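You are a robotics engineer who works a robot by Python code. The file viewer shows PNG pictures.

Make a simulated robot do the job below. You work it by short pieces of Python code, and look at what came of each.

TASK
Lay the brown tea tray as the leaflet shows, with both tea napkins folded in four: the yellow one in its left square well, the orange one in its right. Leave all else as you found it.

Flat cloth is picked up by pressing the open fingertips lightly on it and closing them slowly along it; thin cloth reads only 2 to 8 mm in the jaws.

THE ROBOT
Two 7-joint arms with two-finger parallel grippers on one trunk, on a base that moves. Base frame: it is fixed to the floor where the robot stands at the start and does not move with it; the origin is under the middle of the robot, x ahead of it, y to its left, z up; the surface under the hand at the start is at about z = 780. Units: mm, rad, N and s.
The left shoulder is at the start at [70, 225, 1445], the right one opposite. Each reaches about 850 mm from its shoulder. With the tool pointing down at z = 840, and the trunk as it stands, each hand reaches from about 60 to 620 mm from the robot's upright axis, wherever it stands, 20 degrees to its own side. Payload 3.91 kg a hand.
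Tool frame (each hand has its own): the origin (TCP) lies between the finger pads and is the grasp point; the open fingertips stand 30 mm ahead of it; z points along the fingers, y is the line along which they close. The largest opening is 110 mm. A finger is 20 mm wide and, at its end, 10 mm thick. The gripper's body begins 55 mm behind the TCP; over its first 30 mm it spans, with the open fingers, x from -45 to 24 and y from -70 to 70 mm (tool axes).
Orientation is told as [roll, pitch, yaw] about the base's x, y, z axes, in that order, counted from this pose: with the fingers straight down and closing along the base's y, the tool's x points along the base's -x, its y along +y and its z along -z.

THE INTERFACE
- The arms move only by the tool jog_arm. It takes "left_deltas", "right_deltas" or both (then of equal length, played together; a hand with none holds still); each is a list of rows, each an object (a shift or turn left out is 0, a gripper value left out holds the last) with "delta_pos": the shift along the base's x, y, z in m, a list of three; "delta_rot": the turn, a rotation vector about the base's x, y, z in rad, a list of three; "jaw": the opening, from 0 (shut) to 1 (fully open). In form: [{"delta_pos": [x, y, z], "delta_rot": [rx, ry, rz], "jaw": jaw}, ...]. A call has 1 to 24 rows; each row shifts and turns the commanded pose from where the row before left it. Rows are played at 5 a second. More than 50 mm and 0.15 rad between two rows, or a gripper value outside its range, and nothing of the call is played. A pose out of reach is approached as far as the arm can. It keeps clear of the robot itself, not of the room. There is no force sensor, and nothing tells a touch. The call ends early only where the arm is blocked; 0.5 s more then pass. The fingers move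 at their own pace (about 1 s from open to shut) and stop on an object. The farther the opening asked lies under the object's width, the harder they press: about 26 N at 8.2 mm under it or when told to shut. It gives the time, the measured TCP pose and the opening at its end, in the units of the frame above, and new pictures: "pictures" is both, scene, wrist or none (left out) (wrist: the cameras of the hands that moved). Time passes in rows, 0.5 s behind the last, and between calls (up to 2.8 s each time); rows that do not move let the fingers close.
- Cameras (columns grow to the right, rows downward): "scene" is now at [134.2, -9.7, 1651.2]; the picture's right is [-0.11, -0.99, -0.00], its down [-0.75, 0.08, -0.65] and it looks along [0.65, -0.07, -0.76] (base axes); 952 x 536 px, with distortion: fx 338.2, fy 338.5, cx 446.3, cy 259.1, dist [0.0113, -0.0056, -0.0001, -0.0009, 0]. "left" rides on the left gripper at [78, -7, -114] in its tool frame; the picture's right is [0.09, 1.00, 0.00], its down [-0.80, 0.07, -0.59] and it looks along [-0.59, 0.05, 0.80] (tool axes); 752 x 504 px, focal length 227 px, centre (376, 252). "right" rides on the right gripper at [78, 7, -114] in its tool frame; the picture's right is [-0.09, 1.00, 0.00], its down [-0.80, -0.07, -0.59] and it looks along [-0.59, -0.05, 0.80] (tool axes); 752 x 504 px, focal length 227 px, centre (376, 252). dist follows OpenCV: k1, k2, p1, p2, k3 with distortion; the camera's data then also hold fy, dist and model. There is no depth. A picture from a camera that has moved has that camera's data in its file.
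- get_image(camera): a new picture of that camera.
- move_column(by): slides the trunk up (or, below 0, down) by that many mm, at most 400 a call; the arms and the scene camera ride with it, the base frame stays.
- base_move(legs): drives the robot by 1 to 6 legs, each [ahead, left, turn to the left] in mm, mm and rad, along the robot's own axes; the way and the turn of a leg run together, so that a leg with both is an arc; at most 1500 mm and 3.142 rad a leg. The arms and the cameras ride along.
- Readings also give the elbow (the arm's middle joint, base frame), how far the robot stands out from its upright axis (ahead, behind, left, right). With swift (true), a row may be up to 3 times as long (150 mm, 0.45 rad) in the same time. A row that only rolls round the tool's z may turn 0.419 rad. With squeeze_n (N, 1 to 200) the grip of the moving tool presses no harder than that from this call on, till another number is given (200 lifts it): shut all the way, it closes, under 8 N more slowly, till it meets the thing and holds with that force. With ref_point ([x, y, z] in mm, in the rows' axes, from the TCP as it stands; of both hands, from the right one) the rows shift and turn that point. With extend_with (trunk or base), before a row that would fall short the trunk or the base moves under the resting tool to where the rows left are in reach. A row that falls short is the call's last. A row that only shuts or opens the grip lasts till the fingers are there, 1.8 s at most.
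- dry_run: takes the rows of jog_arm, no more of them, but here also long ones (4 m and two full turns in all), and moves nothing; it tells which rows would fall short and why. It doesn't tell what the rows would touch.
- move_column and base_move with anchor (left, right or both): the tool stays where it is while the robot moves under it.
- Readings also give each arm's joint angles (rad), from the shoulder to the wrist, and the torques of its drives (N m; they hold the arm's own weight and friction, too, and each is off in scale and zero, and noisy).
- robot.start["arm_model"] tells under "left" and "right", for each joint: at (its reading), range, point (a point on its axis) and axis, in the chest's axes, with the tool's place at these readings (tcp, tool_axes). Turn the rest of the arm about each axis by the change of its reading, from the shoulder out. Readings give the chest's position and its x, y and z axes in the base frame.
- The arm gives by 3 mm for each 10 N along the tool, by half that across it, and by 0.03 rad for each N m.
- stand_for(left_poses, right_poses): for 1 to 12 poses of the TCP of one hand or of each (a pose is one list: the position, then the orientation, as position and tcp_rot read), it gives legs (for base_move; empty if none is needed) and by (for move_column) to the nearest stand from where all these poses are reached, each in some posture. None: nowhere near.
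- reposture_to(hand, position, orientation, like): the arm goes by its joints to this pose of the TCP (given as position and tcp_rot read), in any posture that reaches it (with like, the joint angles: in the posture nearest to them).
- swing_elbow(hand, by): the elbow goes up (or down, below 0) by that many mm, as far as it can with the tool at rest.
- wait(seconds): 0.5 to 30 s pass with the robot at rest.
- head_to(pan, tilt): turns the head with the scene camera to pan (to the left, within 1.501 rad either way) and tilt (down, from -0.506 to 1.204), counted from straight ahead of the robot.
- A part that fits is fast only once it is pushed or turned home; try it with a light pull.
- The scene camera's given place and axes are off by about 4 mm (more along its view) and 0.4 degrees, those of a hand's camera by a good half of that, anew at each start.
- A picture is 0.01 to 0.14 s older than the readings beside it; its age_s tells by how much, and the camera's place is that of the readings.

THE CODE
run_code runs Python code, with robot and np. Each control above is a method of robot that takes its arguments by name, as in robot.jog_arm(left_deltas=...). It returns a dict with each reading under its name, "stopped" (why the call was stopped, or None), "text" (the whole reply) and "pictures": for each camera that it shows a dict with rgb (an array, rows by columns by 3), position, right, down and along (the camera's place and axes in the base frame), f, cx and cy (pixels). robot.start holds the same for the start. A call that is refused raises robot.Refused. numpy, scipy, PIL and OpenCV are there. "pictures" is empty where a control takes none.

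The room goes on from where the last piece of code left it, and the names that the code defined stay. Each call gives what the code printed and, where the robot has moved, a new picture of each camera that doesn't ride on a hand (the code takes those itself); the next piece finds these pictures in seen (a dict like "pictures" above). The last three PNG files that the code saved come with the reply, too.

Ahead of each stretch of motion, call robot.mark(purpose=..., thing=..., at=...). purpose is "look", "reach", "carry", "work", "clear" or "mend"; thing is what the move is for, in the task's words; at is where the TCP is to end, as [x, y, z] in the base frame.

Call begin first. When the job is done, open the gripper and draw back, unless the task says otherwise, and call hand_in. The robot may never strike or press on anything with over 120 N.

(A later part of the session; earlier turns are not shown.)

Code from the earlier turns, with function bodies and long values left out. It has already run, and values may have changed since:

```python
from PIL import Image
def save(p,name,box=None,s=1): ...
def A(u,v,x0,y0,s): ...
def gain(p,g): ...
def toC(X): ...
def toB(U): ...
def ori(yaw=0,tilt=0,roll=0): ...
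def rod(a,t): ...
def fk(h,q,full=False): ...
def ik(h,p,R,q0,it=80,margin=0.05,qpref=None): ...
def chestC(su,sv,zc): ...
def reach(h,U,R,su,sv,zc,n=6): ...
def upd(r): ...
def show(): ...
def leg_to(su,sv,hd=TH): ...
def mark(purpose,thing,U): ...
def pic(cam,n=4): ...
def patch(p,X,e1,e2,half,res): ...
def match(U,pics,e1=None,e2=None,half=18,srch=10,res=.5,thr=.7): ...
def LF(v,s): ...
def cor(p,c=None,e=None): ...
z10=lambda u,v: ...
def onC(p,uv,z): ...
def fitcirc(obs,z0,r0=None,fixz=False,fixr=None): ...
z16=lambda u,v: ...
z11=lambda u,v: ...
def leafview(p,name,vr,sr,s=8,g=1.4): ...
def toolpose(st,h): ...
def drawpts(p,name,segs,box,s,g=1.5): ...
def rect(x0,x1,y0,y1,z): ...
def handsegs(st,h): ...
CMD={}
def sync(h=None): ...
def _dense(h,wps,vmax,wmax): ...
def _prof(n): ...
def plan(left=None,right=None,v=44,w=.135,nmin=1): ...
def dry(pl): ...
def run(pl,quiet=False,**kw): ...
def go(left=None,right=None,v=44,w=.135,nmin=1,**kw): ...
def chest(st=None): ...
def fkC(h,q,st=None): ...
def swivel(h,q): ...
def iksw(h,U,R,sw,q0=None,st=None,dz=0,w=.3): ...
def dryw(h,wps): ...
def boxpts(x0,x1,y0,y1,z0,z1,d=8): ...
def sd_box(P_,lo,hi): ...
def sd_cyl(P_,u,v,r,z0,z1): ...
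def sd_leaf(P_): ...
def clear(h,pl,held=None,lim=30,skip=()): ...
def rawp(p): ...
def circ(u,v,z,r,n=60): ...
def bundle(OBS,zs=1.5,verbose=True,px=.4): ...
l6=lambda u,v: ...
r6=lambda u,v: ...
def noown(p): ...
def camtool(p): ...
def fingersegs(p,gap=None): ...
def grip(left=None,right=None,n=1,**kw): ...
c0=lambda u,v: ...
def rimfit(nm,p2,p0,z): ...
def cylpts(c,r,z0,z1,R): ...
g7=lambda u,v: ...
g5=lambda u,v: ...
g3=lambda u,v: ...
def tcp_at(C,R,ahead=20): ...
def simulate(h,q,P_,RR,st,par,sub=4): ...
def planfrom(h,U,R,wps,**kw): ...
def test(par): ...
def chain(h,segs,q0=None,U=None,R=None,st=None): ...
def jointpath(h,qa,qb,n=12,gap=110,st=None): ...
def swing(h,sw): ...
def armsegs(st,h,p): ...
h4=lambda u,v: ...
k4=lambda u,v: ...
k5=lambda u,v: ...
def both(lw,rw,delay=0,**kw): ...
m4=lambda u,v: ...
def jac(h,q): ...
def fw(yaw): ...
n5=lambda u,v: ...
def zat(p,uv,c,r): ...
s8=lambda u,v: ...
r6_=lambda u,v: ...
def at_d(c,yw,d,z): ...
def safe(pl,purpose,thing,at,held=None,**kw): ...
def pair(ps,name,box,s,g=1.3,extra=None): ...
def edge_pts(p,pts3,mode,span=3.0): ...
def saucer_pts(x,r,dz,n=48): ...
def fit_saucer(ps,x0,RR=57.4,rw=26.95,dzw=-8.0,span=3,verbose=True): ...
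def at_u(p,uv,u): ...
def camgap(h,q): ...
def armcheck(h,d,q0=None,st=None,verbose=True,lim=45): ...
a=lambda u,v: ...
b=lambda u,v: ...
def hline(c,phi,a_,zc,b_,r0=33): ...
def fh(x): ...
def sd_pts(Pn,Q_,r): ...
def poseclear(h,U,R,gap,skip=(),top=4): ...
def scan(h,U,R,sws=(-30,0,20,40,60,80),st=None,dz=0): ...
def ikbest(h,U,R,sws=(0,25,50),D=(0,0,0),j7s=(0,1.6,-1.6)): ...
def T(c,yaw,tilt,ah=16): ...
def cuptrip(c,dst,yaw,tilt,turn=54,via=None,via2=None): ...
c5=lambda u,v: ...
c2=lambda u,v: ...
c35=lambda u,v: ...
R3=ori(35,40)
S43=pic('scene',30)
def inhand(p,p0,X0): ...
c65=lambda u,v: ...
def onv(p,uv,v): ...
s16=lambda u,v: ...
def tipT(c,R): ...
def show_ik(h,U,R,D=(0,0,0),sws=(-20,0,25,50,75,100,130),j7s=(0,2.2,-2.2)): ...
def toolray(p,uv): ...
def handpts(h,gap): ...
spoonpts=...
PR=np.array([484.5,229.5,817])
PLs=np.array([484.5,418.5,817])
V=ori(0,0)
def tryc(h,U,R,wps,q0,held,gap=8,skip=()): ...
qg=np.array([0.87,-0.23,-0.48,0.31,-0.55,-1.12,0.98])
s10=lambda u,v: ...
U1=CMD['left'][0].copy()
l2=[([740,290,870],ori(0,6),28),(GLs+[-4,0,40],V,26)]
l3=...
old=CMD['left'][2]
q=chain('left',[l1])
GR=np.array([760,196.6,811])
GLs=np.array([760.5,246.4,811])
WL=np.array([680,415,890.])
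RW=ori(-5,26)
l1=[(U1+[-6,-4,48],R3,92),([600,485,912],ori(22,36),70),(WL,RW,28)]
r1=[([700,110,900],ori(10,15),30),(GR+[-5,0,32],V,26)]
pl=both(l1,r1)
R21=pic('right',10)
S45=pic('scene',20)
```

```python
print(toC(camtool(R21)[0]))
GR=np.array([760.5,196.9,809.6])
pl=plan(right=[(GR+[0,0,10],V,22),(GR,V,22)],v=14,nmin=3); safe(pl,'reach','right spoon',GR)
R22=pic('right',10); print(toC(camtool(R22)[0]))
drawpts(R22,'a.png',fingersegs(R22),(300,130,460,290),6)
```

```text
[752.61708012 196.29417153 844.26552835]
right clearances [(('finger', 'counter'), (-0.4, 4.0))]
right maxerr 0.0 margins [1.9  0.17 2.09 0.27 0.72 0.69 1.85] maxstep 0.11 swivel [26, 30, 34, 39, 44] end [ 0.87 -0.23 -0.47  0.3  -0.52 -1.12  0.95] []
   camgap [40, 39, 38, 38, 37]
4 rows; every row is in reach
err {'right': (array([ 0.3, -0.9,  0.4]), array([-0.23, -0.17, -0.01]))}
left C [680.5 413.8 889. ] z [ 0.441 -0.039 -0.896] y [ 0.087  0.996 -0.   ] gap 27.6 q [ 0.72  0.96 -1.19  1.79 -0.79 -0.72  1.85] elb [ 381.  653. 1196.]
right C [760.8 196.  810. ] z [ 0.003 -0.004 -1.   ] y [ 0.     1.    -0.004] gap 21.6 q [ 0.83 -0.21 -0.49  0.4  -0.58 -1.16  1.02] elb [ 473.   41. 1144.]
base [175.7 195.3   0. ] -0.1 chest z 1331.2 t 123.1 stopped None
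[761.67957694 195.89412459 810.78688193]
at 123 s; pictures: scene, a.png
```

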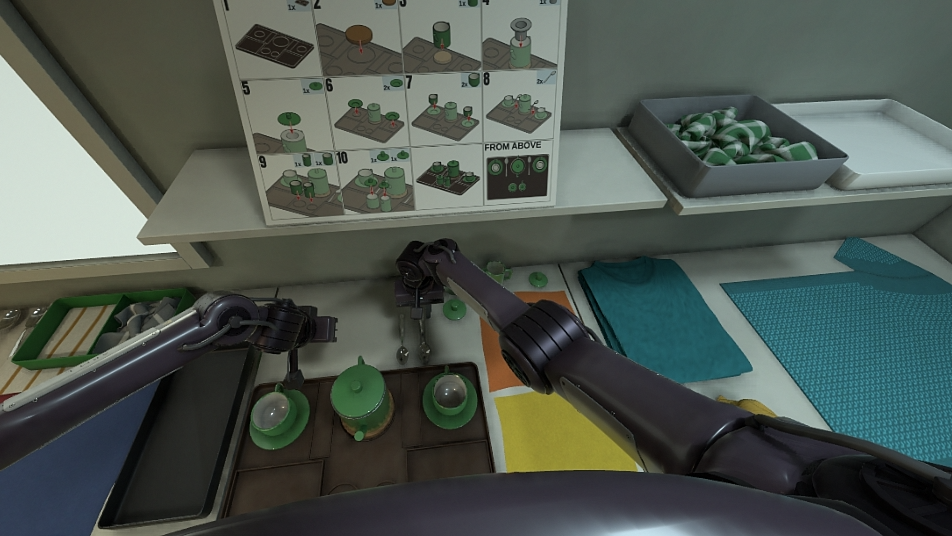

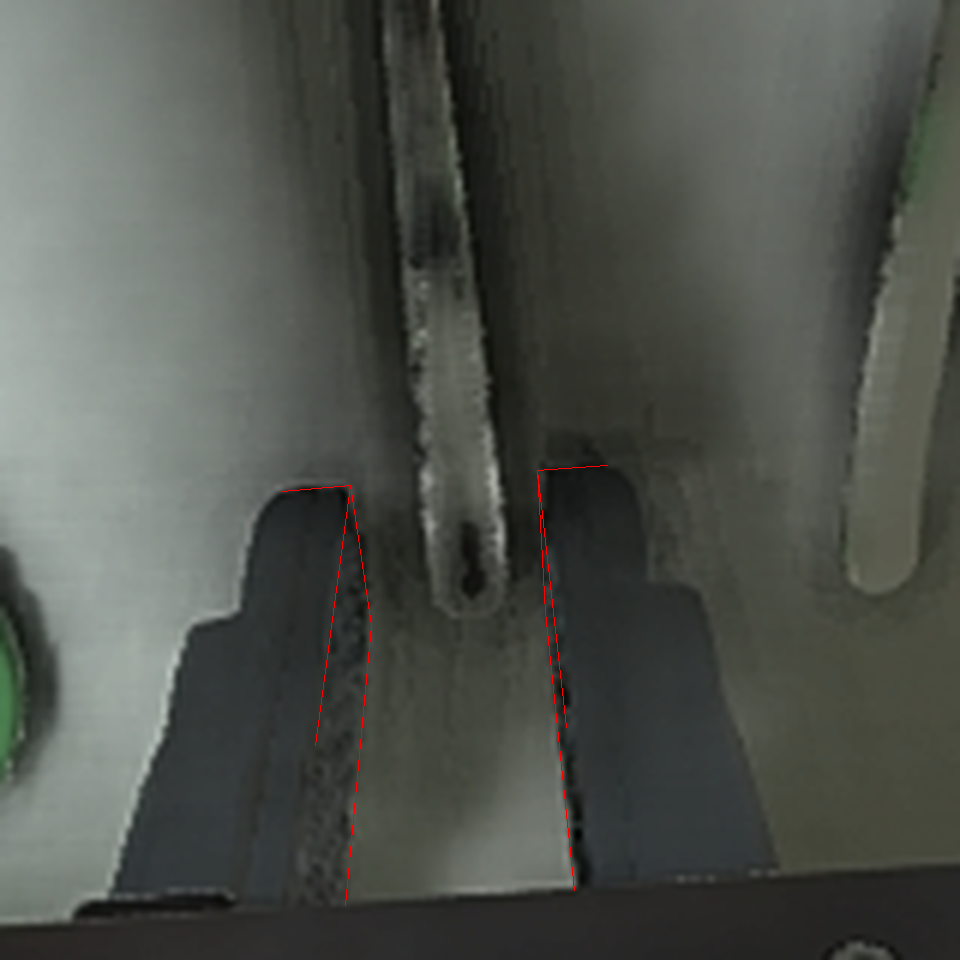

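```python
GR=GR+[0,.6,-3]
go(right=[(GR,V,22)])
R23=pic('right',10); print(toC(camtool(R23)[0]))
drawpts(R23,'a.png',fingersegs(R23),(300,130,460,290),6)
```

```text
err {'right': (array([-0.3, -2.5,  4. ]), array([-0.11, -0.29, -0.01]))}
left C [679.  414.6 891.2] z [ 0.441 -0.039 -0.896] y [ 0.087  0.996 -0.   ] gap 27.6 q [ 0.72  0.96 -1.19  1.79 -0.79 -0.72  1.85] elb [ 381.  653. 1196.]
right C [760.2 195.  810.6] z [ 0.005 -0.002 -1.   ] y [ 0.     1.    -0.002] gap 21.5 q [ 0.84 -0.21 -0.49  0.38 -0.56 -1.15  1.  ] elb [ 477.   43. 1148.]
base [175.7 195.3   0. ] -0.1 chest z 1330.4 t 123.5 stopped None
[760.94666183 196.53872779 811.28558669]
at 124 s; pictures: scene, a.png
```

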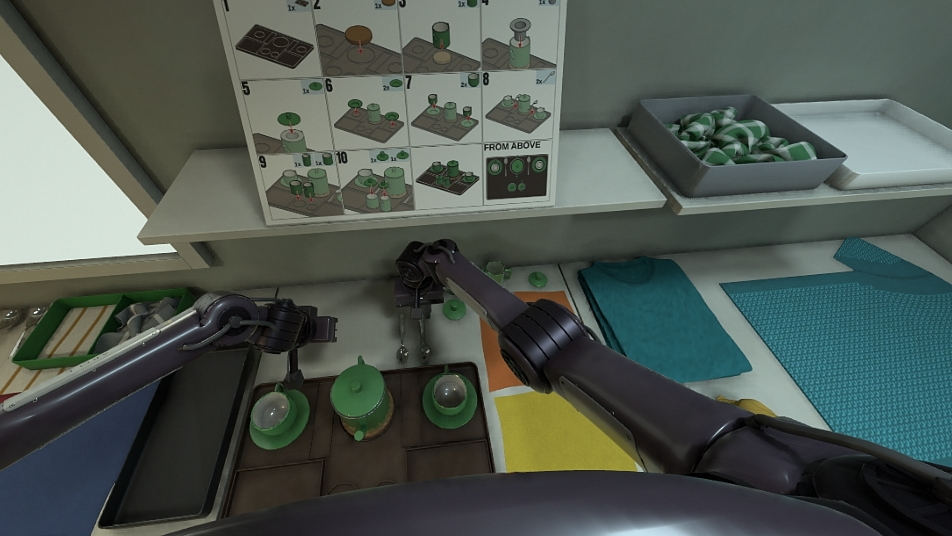

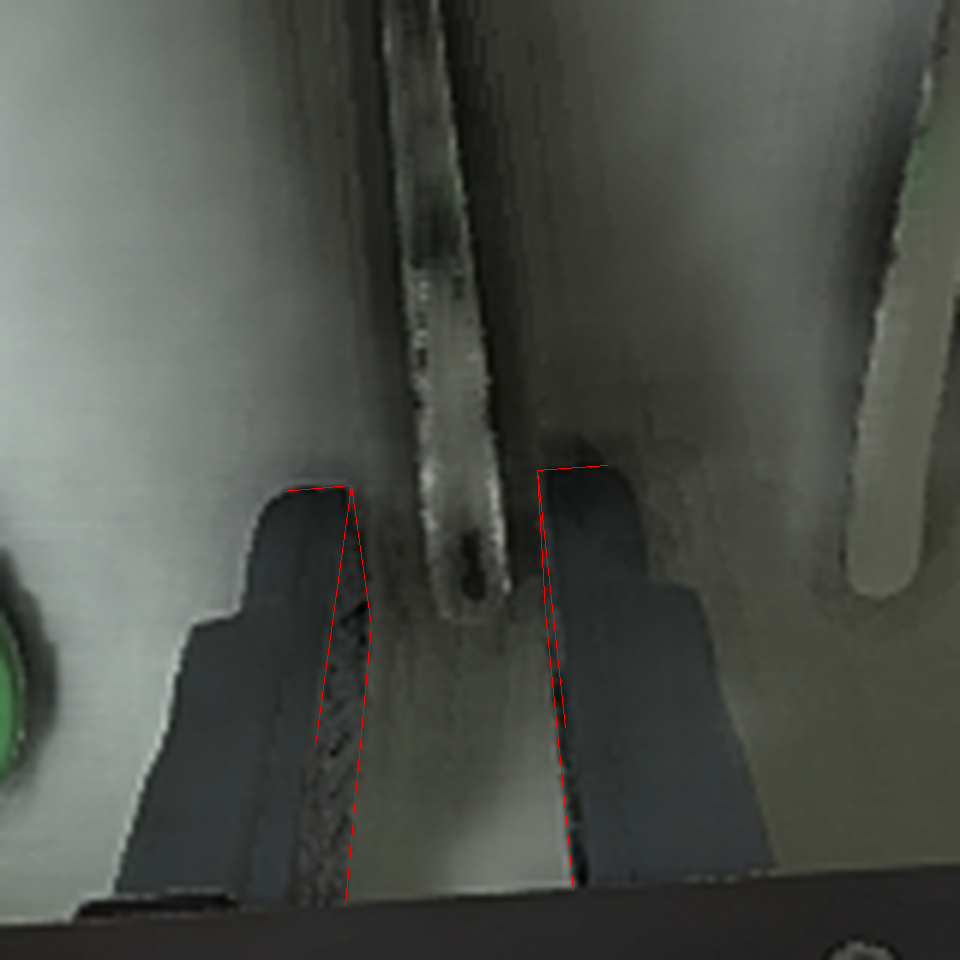

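```python
GR=GR+[0,0,2.2]
go(right=[(GR,V,18)],quiet=True,squeeze_n=200)
grip(right=0); show()
R24=pic('right',10)
drawpts(R24,'a.png',fingersegs(R24),(300,130,460,290),6)
```

```text
gaps 27.6 8.7 None
left C [679.3 415.1 889.8] z [ 0.442 -0.036 -0.896] y [0.083 0.997 0.001] gap 27.6 q [ 0.72  0.96 -1.19  1.79 -0.79 -0.72  1.85] elb [ 380.  652. 1196.]
right C [759.8 198.4 811.4] z [-0.001 -0.003 -1.   ] y [-0.003  1.    -0.003] gap 8.7 q [ 0.84 -0.21 -0.49  0.38 -0.57 -1.15  1.  ] elb [ 477.   43. 1150.]
base [175.7 195.3   0. ] -0.1 chest z 1330.1 t 124.7 stopped None
at 125 s; pictures: scene, a.png
```

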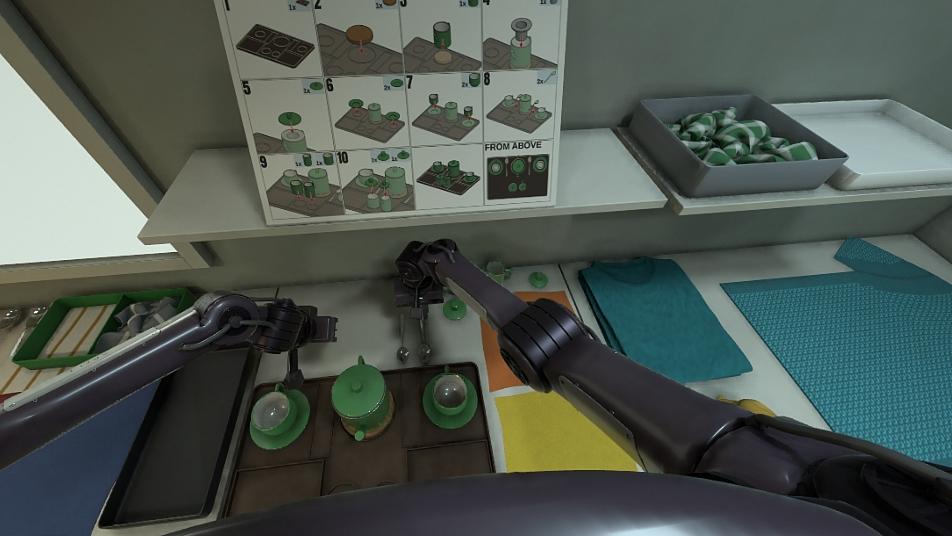

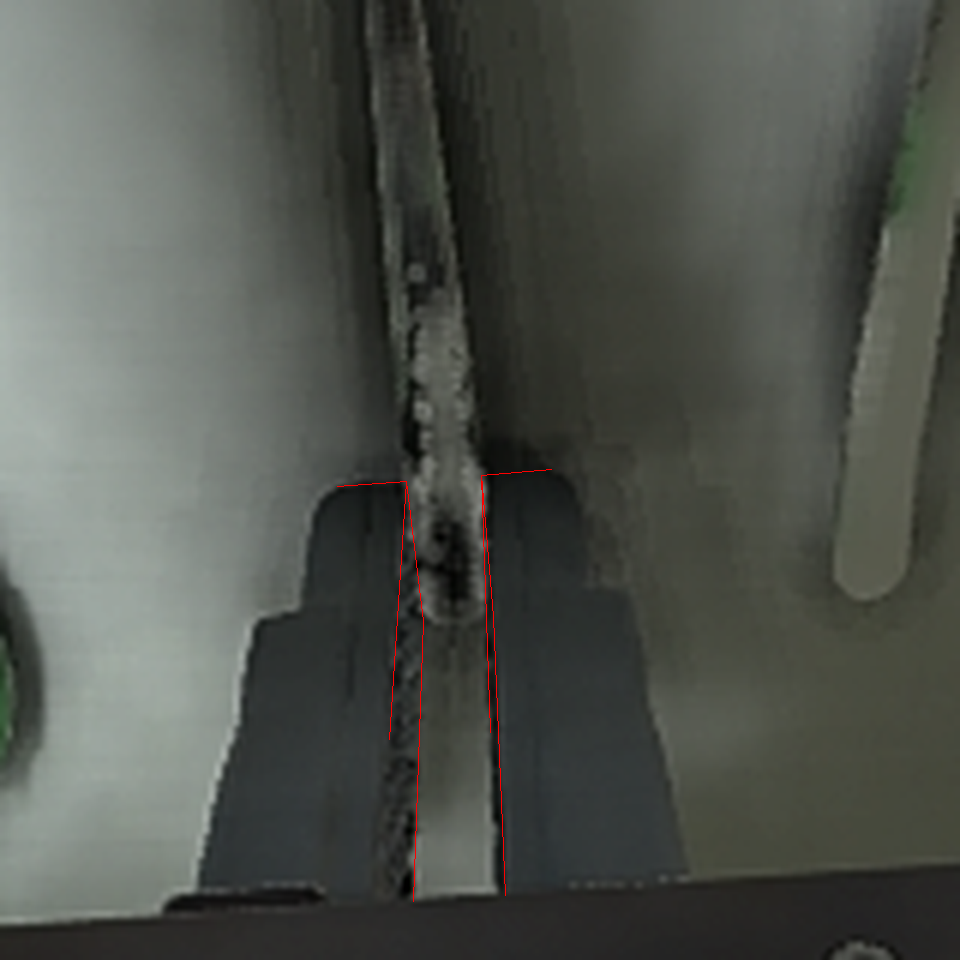

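```python
mark('carry','right spoon',[481,232,817])
go(right=[(GR+[-3,0,27],ori(4),0)],v=16)
R25=pic('right',6)
im=Image.new('RGB',(1000,1000))
for i,p in enumerate((R24,R25)): im.paste(Image.fromarray(gain(p,1.4)['rgb']).crop((290,0,440,300)).resize((500,1000),Image.LANCZOS),(500*i,0))
im.save('a.png')
```

```text
err {'right': (array([-1.6, -1.1,  2. ]), array([-0.4 , -0.03, -0.05]))}
left C [679.5 414.8 889.8] z [ 0.44  -0.039 -0.897] y [0.088 0.996 0.   ] gap 27.6 q [ 0.74  0.96 -1.21  1.79 -0.79 -0.71  1.86] elb [ 381.  654. 1198.]
right C [755.9 196.4 837.8] z [ 0.    -0.007 -1.   ] y [-0.069  0.998 -0.007] gap 8.6 q [ 0.79 -0.17 -0.47  0.56 -0.75 -1.26  1.11] elb [ 470.   27. 1139.]
base [175.7 195.3   0. ] -0.1 chest z 1330.2 t 125.7 stopped None
at 126 s; pictures: scene, a.png
```

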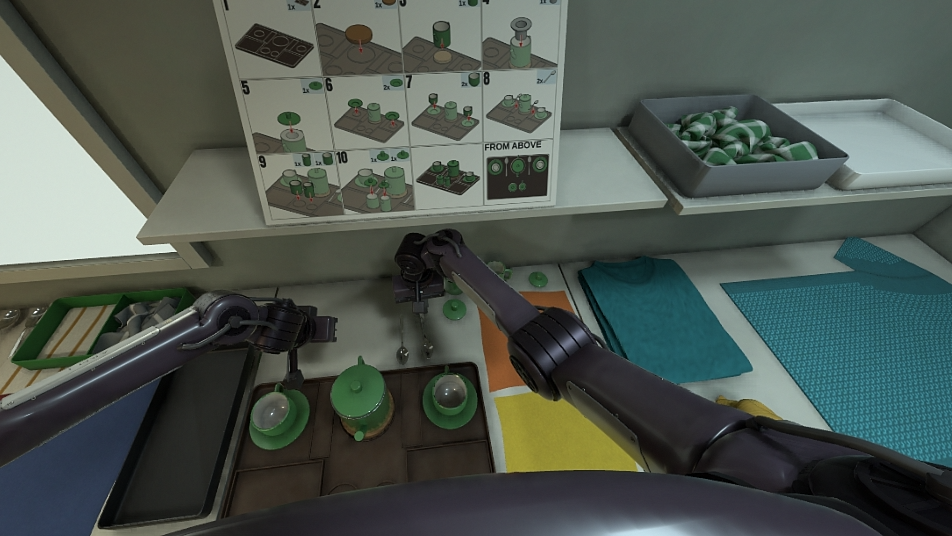

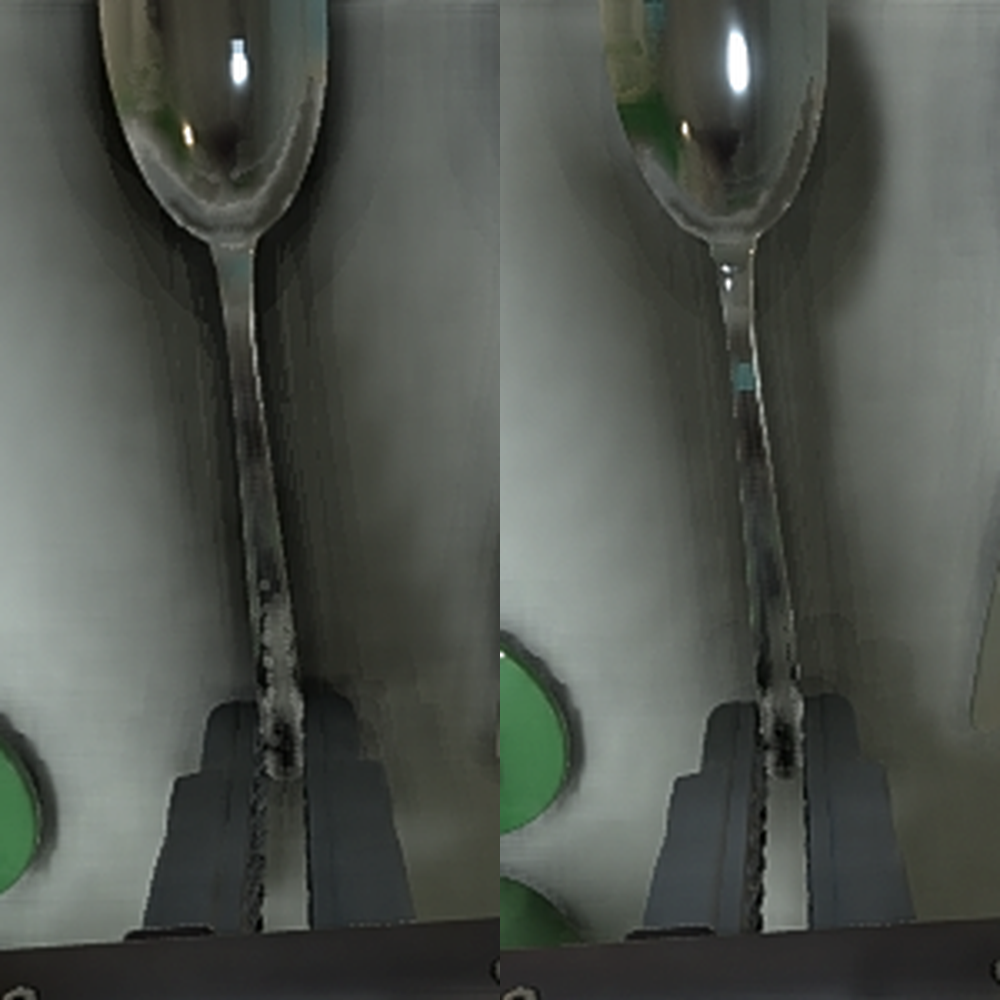

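```python
RP=ori(180,-3); PR=np.array([479.5,232,817.])
r2=[([735,192,858],ori(55,0,0),0),([680,185,885],ori(30,20,70),0),([590,195,915],ori(25,25,115),0),([497,215,900],ori(15,15,155),0),(PR+[-4,-1,24],RP,0)]
pl=plan(right=r2,v=40); pl['right']['j'][:]=8/110; clear('right',pl,spoonpts); pl['right']['j'][:]=0
armcheck('right',pl['right']); r=dry(pl)
```

```text
right clearances [(('body', 'pot'), (10.7, 27.0)), (('held', 'trayrim'), (14.4, 0.0)), (('held', 'saucerR'), (22.8, 27.0)), (('held', 'counter'), (24.8, 0.0)), (('held', 'tray'), (25.3, 27.0)), (('finger', 'counter'), (25.8, 0.0)), (('finger', 'tray'), (26.5, 27.0)), (('held', 'cup1'), (28.3, 25.4))]
right maxerr 0.0 margins [1.78 0.22 0.82 0.46 0.02 0.75 1.89] maxstep 0.28 swivel [31, 39, 43, 43, 46, 52, 56, 56, 76, 81] end [ 0.98  0.14 -1.75  1.62 -1.32 -0.65 -0.12] [(('fore', 'shelf'), (30, 13)), (('j5', 'shelf'), (30, 13))]
   camgap [39, 37, 35, 32, 29, 27, 25, 24, 23, 24, 25, 26, 27, 29, 31, 31, 30, 29, 28, 27, 26, 26, 25, 32, 35, 41, 45, 47]
27 rows; every row is in reach
at 126 s; pictures: scene
```

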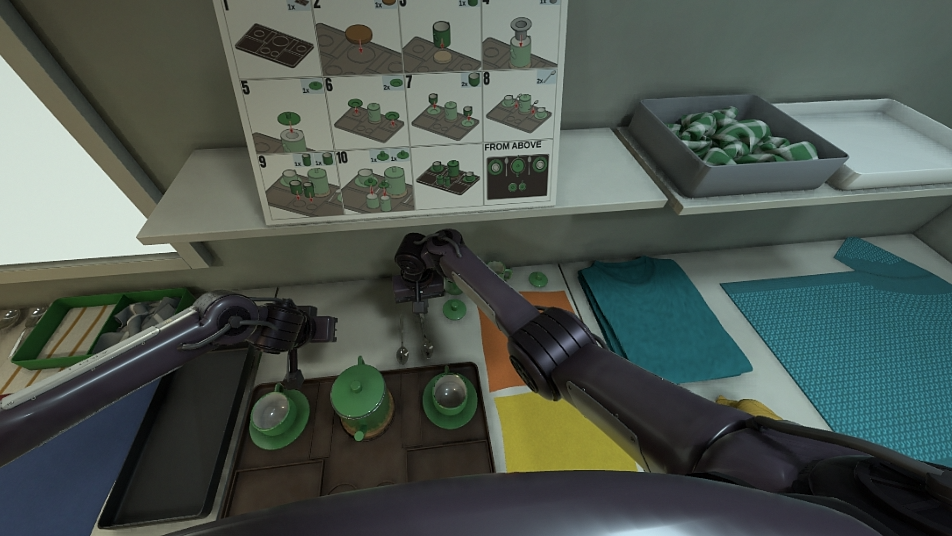

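```python
r2=[([735,192,858],ori(55,0,0),0),([680,185,885],ori(30,20,70),0),([590,195,915],ori(25,23,115),0),([497,215,900],ori(15,13,155),0),(PR+[-4,-1,24],RP,0)]
pl=plan(right=r2,v=44,w=.149); print(len(pl['right']['rows']),max(np.linalg.norm(x['delta_rot']) for x in pl['right']['rows']))
pl['right']['j'][:]=8/110; clear('right',pl,spoonpts); pl['right']['j'][:]=0
Q,E,b_=armcheck('right',pl['right']); r=dry(pl)
assert 'every row is in reach' in r['text'] and min(v[0] for v in b_.values())>18
mark('carry','right spoon',PR); run(pl)
R26=pic('right',10); S46=pic('scene',20)
save(gain(R26,1.8),'a.png',(176,0,576,330),3.2)
```

```text
24 0.148698592616084
right clearances [(('body', 'pot'), (10.7, 24.0)), (('held', 'trayrim'), (14.4, 0.0)), (('held', 'saucerR'), (22.8, 24.0)), (('held', 'counter'), (24.8, 0.0)), (('held', 'tray'), (25.3, 24.0)), (('finger', 'counter'), (25.8, 0.0)), (('finger', 'tray'), (26.5, 24.0)), (('held', 'cup1'), (27.6, 22.4)), (('finger', 'cup1'), (29.8, 21.4))]
right maxerr 0.0 margins [1.78 0.22 0.82 0.46 0.   0.75 1.89] maxstep 0.21 swivel [31, 39, 44, 43, 49, 54, 56, 75, 81] end [ 0.98  0.15 -1.74  1.62 -1.32 -0.65 -0.13] [(('fore', 'shelf'), (30, 11)), (('j5', 'shelf'), (30, 11))]
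   camgap [39, 37, 34, 31, 28, 26, 24, 23, 24, 25, 26, 28, 30, 31, 31, 30, 29, 27, 27, 27, 31, 36, 41, 45, 47]
24 rows; every row is in reach
err {'right': (array([-0.4, -3. ,  1.6]), array([ 0.17,  0.31, -0.38]))}
left C [679.2 414.8 889.8] z [ 0.44  -0.039 -0.897] y [0.088 0.996 0.   ] gap 27.6 q [ 0.74  0.96 -1.21  1.78 -0.79 -0.71  1.86] elb [ 381.  657. 1199.]
right C [475.1 228.  842.6] z [ 0.047  0.003 -0.999] y [-0.007 -1.    -0.003] gap 8.6 q [ 1.08  0.12 -1.87  1.66 -1.24 -0.56 -0.05] elb [ 509.  -47. 1188.]
base [175.7 195.3   0. ] -0.1 chest z 1330.8 t 131.7 stopped None
at 132 s; pictures: scene, a.png
```

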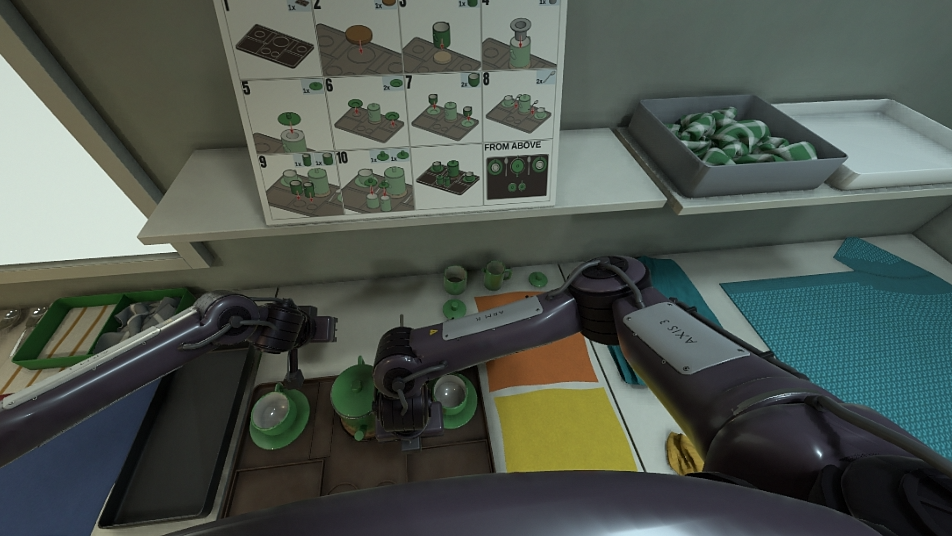

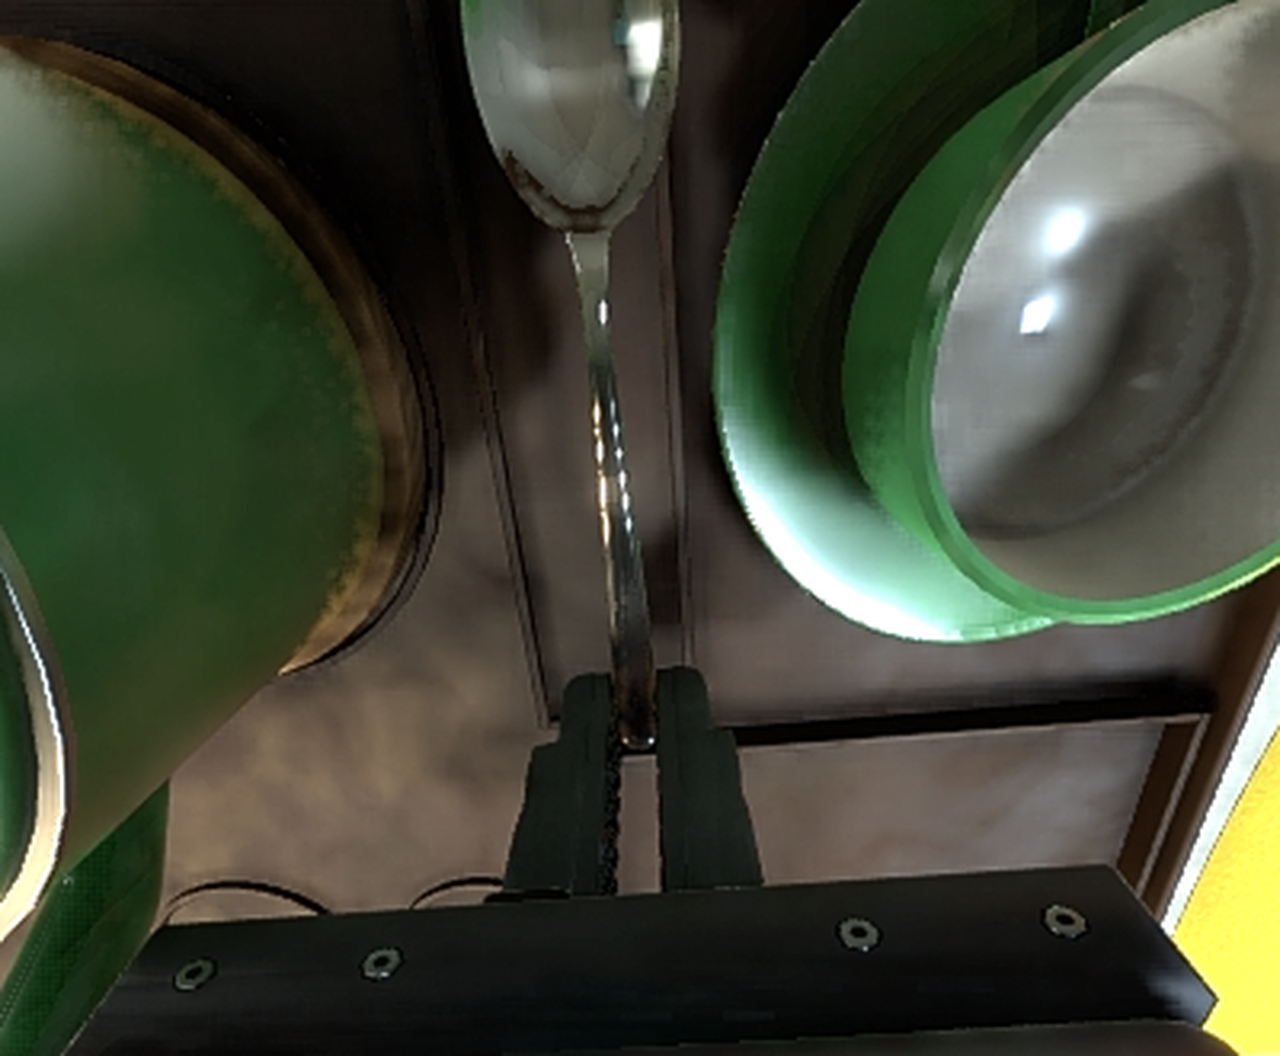

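```python
c32=lambda u,v:A(u,v,176,0,3.2)
t=toC(camtool(R26)[0]); print('tool',t.round(1),'cmd',CMD['right'][0])
print('left rib',onC(R26,np.array([c32(*x) for x in [(440,120),(477,340),(510,530),(543,720)]]),789).round(1))
print('right rib',onC(R26,np.array([c32(*x) for x in [(665,170),(679,450),(688,660)]]),789).round(1))
print('near rib',onC(R26,np.array([c32(*x) for x in [(549,717),(556,717),(545,727)]]),789).round(1))
def intool(p,uv,z):
    o,d=toolray(p,uv); return o+d*(z-o[2])/d[2]
def t2C(p,x): t,Rt=camtool(p); return toC(t+Rt@x)
for uv,z in [((637,751),28.5),((587,232),19.5),((570,60),21)]:
    x=intool(R26,c32(*uv),z); print('spoon',x.round(1),t2C(R26,x).round(1))
print('pot rim',fitcirc([(R26,[c32(*x) for x in [(0,520),(45,640),(70,760),(60,870),(10,935)]])],902,fixz=True,fixr=49.5))
print('pot foot',fitcirc([(R26,[c32(*x) for x in [(60,90),(240,200),(345,340),(383,470),(355,580),(310,640)]])],796,fixz=True))
save(gain(R26,3.0),'a.png',(320,180,420,250),12)
```

```text
tool [474.4 227.7 841.7] cmd [475.5 231.  841. ]
left rib [[579.8 252.1 789. ]
 [547.7 252.8 789. ]
 [511.7 253.3 789. ]
 [464.1 253.9 789. ]]
right rib [[569.5 213.9 789. ]
 [524.4 214.4 789. ]
 [477.2 215.3 789. ]]
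near rib [[464.8 252.2 789. ]
 [464.7 250.4 789. ]
 [462.  253.7 789. ]]
spoon [-9.9 -1.  28.5] [465.9 228.8 812.8]
spoon [83.7  0.3 19.5] [559.  226.8 826.2]
spoon [101.5   0.4  21. ] [576.9 226.6 825.5]
pot rim (array([496.9, 234.5, 902. ,  49.5]), 4.04)
pot foot (array([538.9, 325.9, 796. ,  50.8]), 0.47)
at 132 s; pictures: a.png
```

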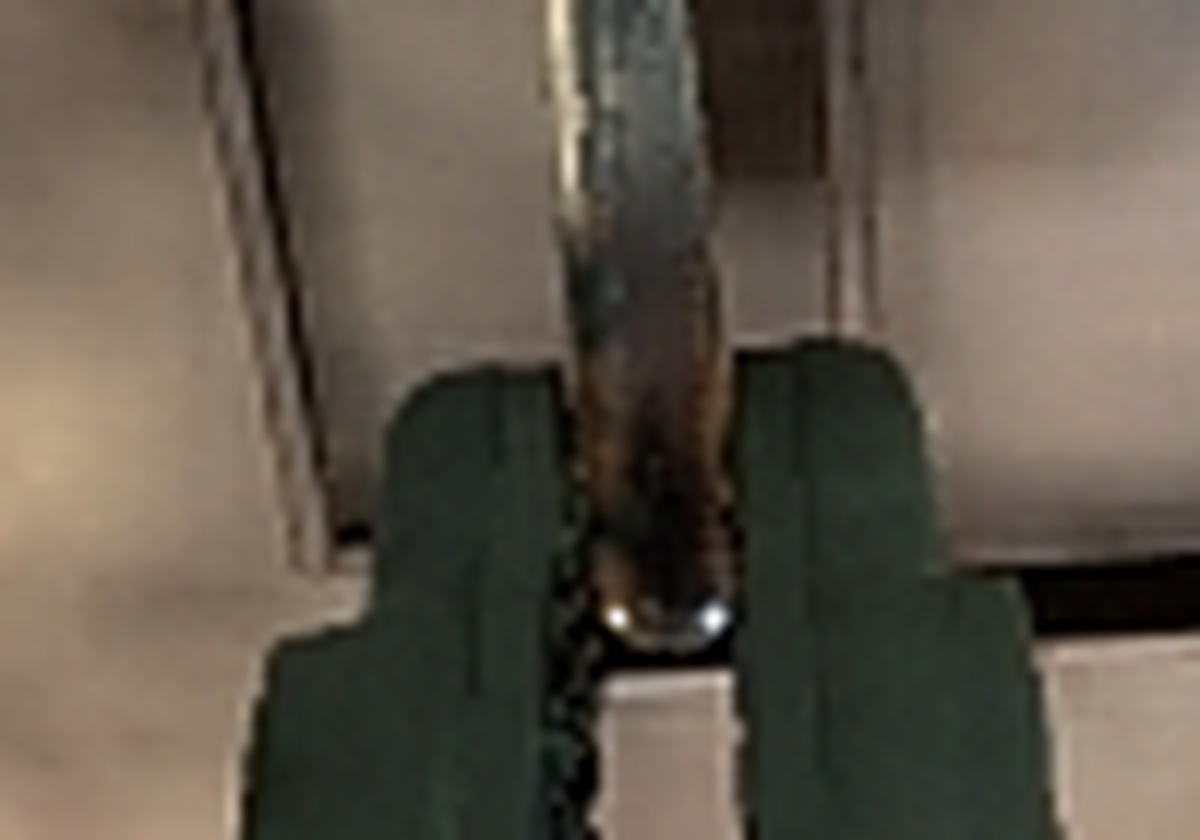

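```python
RP2=ori(181,-1.5); PR=np.array([478.8,234.0,818.8])
pl=plan(right=[(PR+[-.5,0,10],RP2,0),(PR,RP2,0)],v=10,nmin=3); pl['right']['j'][:]=8/110; clear('right',pl,spoonpts,lim=12); pl['right']['j'][:]=0
r=dry(pl); assert 'every row is in reach' in r['text']; run(pl)
R27=pic('right',10); print(toC(camtool(R27)[0]))
save(gain(R27,2.0),'a.png',(176,0,576,330),3.2)
```

```text
right clearances [(('held', 'tray'), (3.4, 4.0)), (('finger', 'tray'), (4.5, 4.0)), (('body', 'pot'), (5.6, 4.0)), (('held', 'counter'), (7.4, 4.0)), (('finger', 'counter'), (8.5, 4.0))]
4 rows; every row is in reach
err {'right': (array([-0.7, -1.1,  1.2]), array([0.06, 0.13, 0.05]))}
left C [679.2 414.8 889.9] z [ 0.44  -0.039 -0.897] y [0.088 0.996 0.   ] gap 27.6 q [ 0.74  0.96 -1.21  1.79 -0.79 -0.71  1.86] elb [ 381.  657. 1199.]
right C [478.1 232.9 820. ] z [ 0.024  0.001 -1.   ] y [ 0.018 -1.    -0.001] gap 8.6 q [ 1.06  0.1  -1.89  1.57 -1.19 -0.54 -0.14] elb [ 506.  -41. 1178.]
base [175.7 195.3   0. ] -0.1 chest z 1330.8 t 132.7 stopped None
[478.48765731 231.94077014 820.43499287]
at 133 s; pictures: scene, a.png
```

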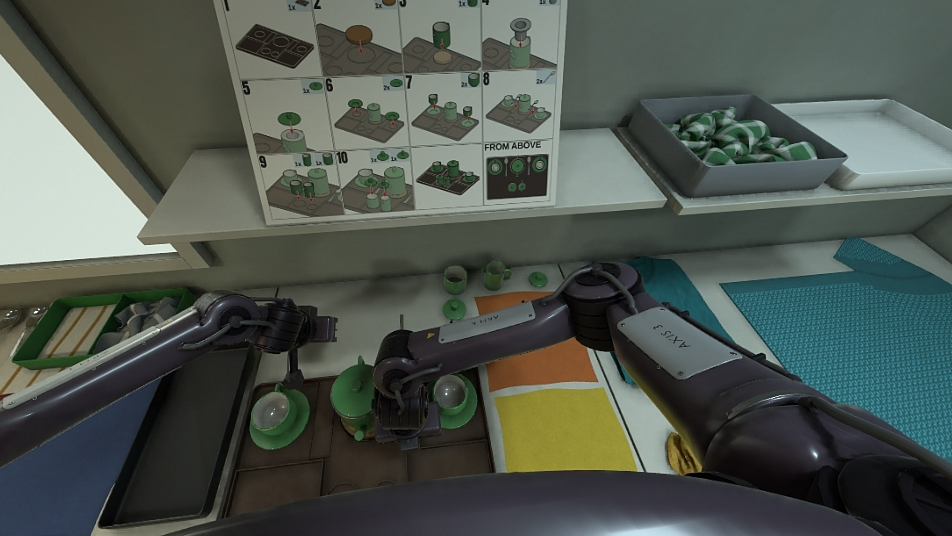

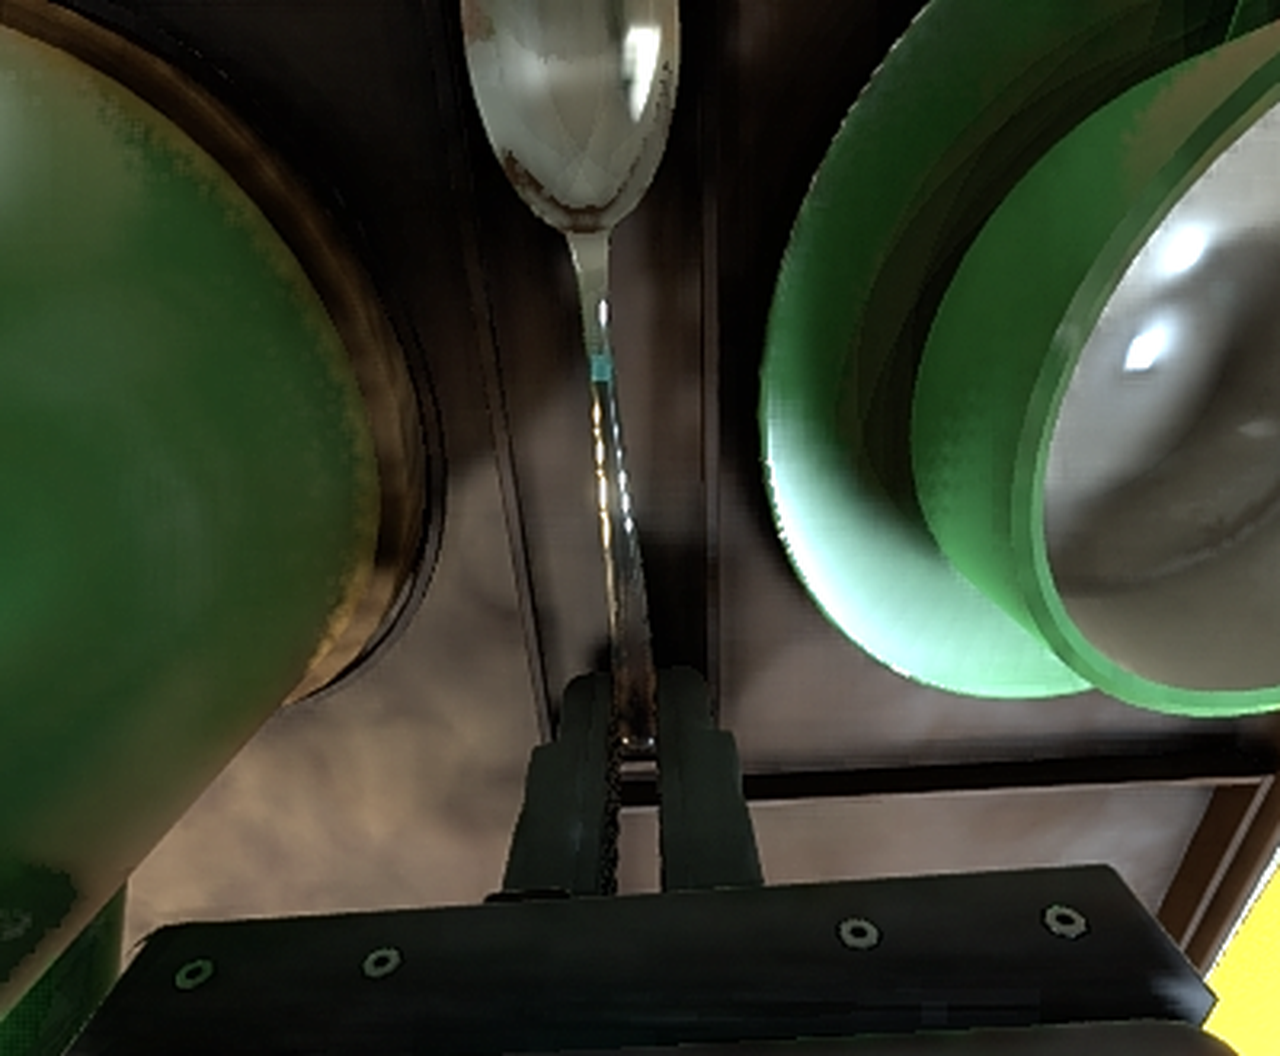

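```python
mark('clear','right spoon',PR+[-6,-3,60])
r=go(right=[(PR+[0,0,-1.2],RP2,15)]); print(r['text'])
R28=pic('right',10)
save(gain(R28,2.0),'a.png',(176,0,576,330),3.2)
save(gain(S46,1.6),'b.png',(430,250,560,330),11)
```

```text
err {'right': (array([-2.2,  0.7, -0.3]), array([0.23, 0.19, 0.11]))}
left C [679.1 415.1 889.7] z [ 0.44  -0.039 -0.897] y [0.088 0.996 0.   ] gap 27.6 q [ 0.74  0.96 -1.21  1.79 -0.79 -0.71  1.86] elb [ 381.  657. 1199.]
right C [476.6 234.7 817.3] z [ 0.023  0.004 -1.   ] y [ 0.019 -1.    -0.004] gap 14.7 q [ 1.05  0.1  -1.89  1.56 -1.18 -0.54 -0.15] elb [ 507.  -42. 1179.]
base [175.7 195.3   0. ] -0.1 chest z 1330.0 t 133.6 stopped None
time: 133.6
left_position: [758.5, 241.1, 889.7]
left_tcp_rot: [0.0, -0.458, -0.329]
left_finger_gap: 27.6
left_joint angles: [0.735, 0.958, -1.211, 1.787, -0.789, -0.712, 1.859]
left_joint torques: [13.34, 4.12, 7.29, 4.21, 0.61, -0.04, 0.01]
left_elbow: [527.0, 546.8, 1199.4]
right_position: [518.8, 114.2, 817.3]
right_tcp_rot: [-0.004, 0.023, 2.92]
right_finger_gap: 14.7
right_joint angles: [1.054, 0.099, -1.89, 1.564, -1.18, -0.538, -0.15]
right_joint torques: [12.91, -0.56, 6.31, 3.69, -0.83, -0.2, -0.24]
right_elbow: [481.8, -162.0, 1178.7]
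right joints allow a turn about the tool's z of: [3.491, -3.316]
trunk travel left (down, up): [-826.0, 114.0]
robot x, y, heading: [217.2, 147.8, -0.242]
stands out: [524.0, 265.0, 538.0, 298.0]
chest position: [225.1, 148.6, 1330.0]
chest axes: [[0.9702, -0.2421, -0.0038], [0.2421, 0.9702, -0.0019], [0.0041, 0.0009, 1.0]]
head pan, tilt: [-0.11, 0.859]
at 134 s; pictures: scene, a.png, b.png
```

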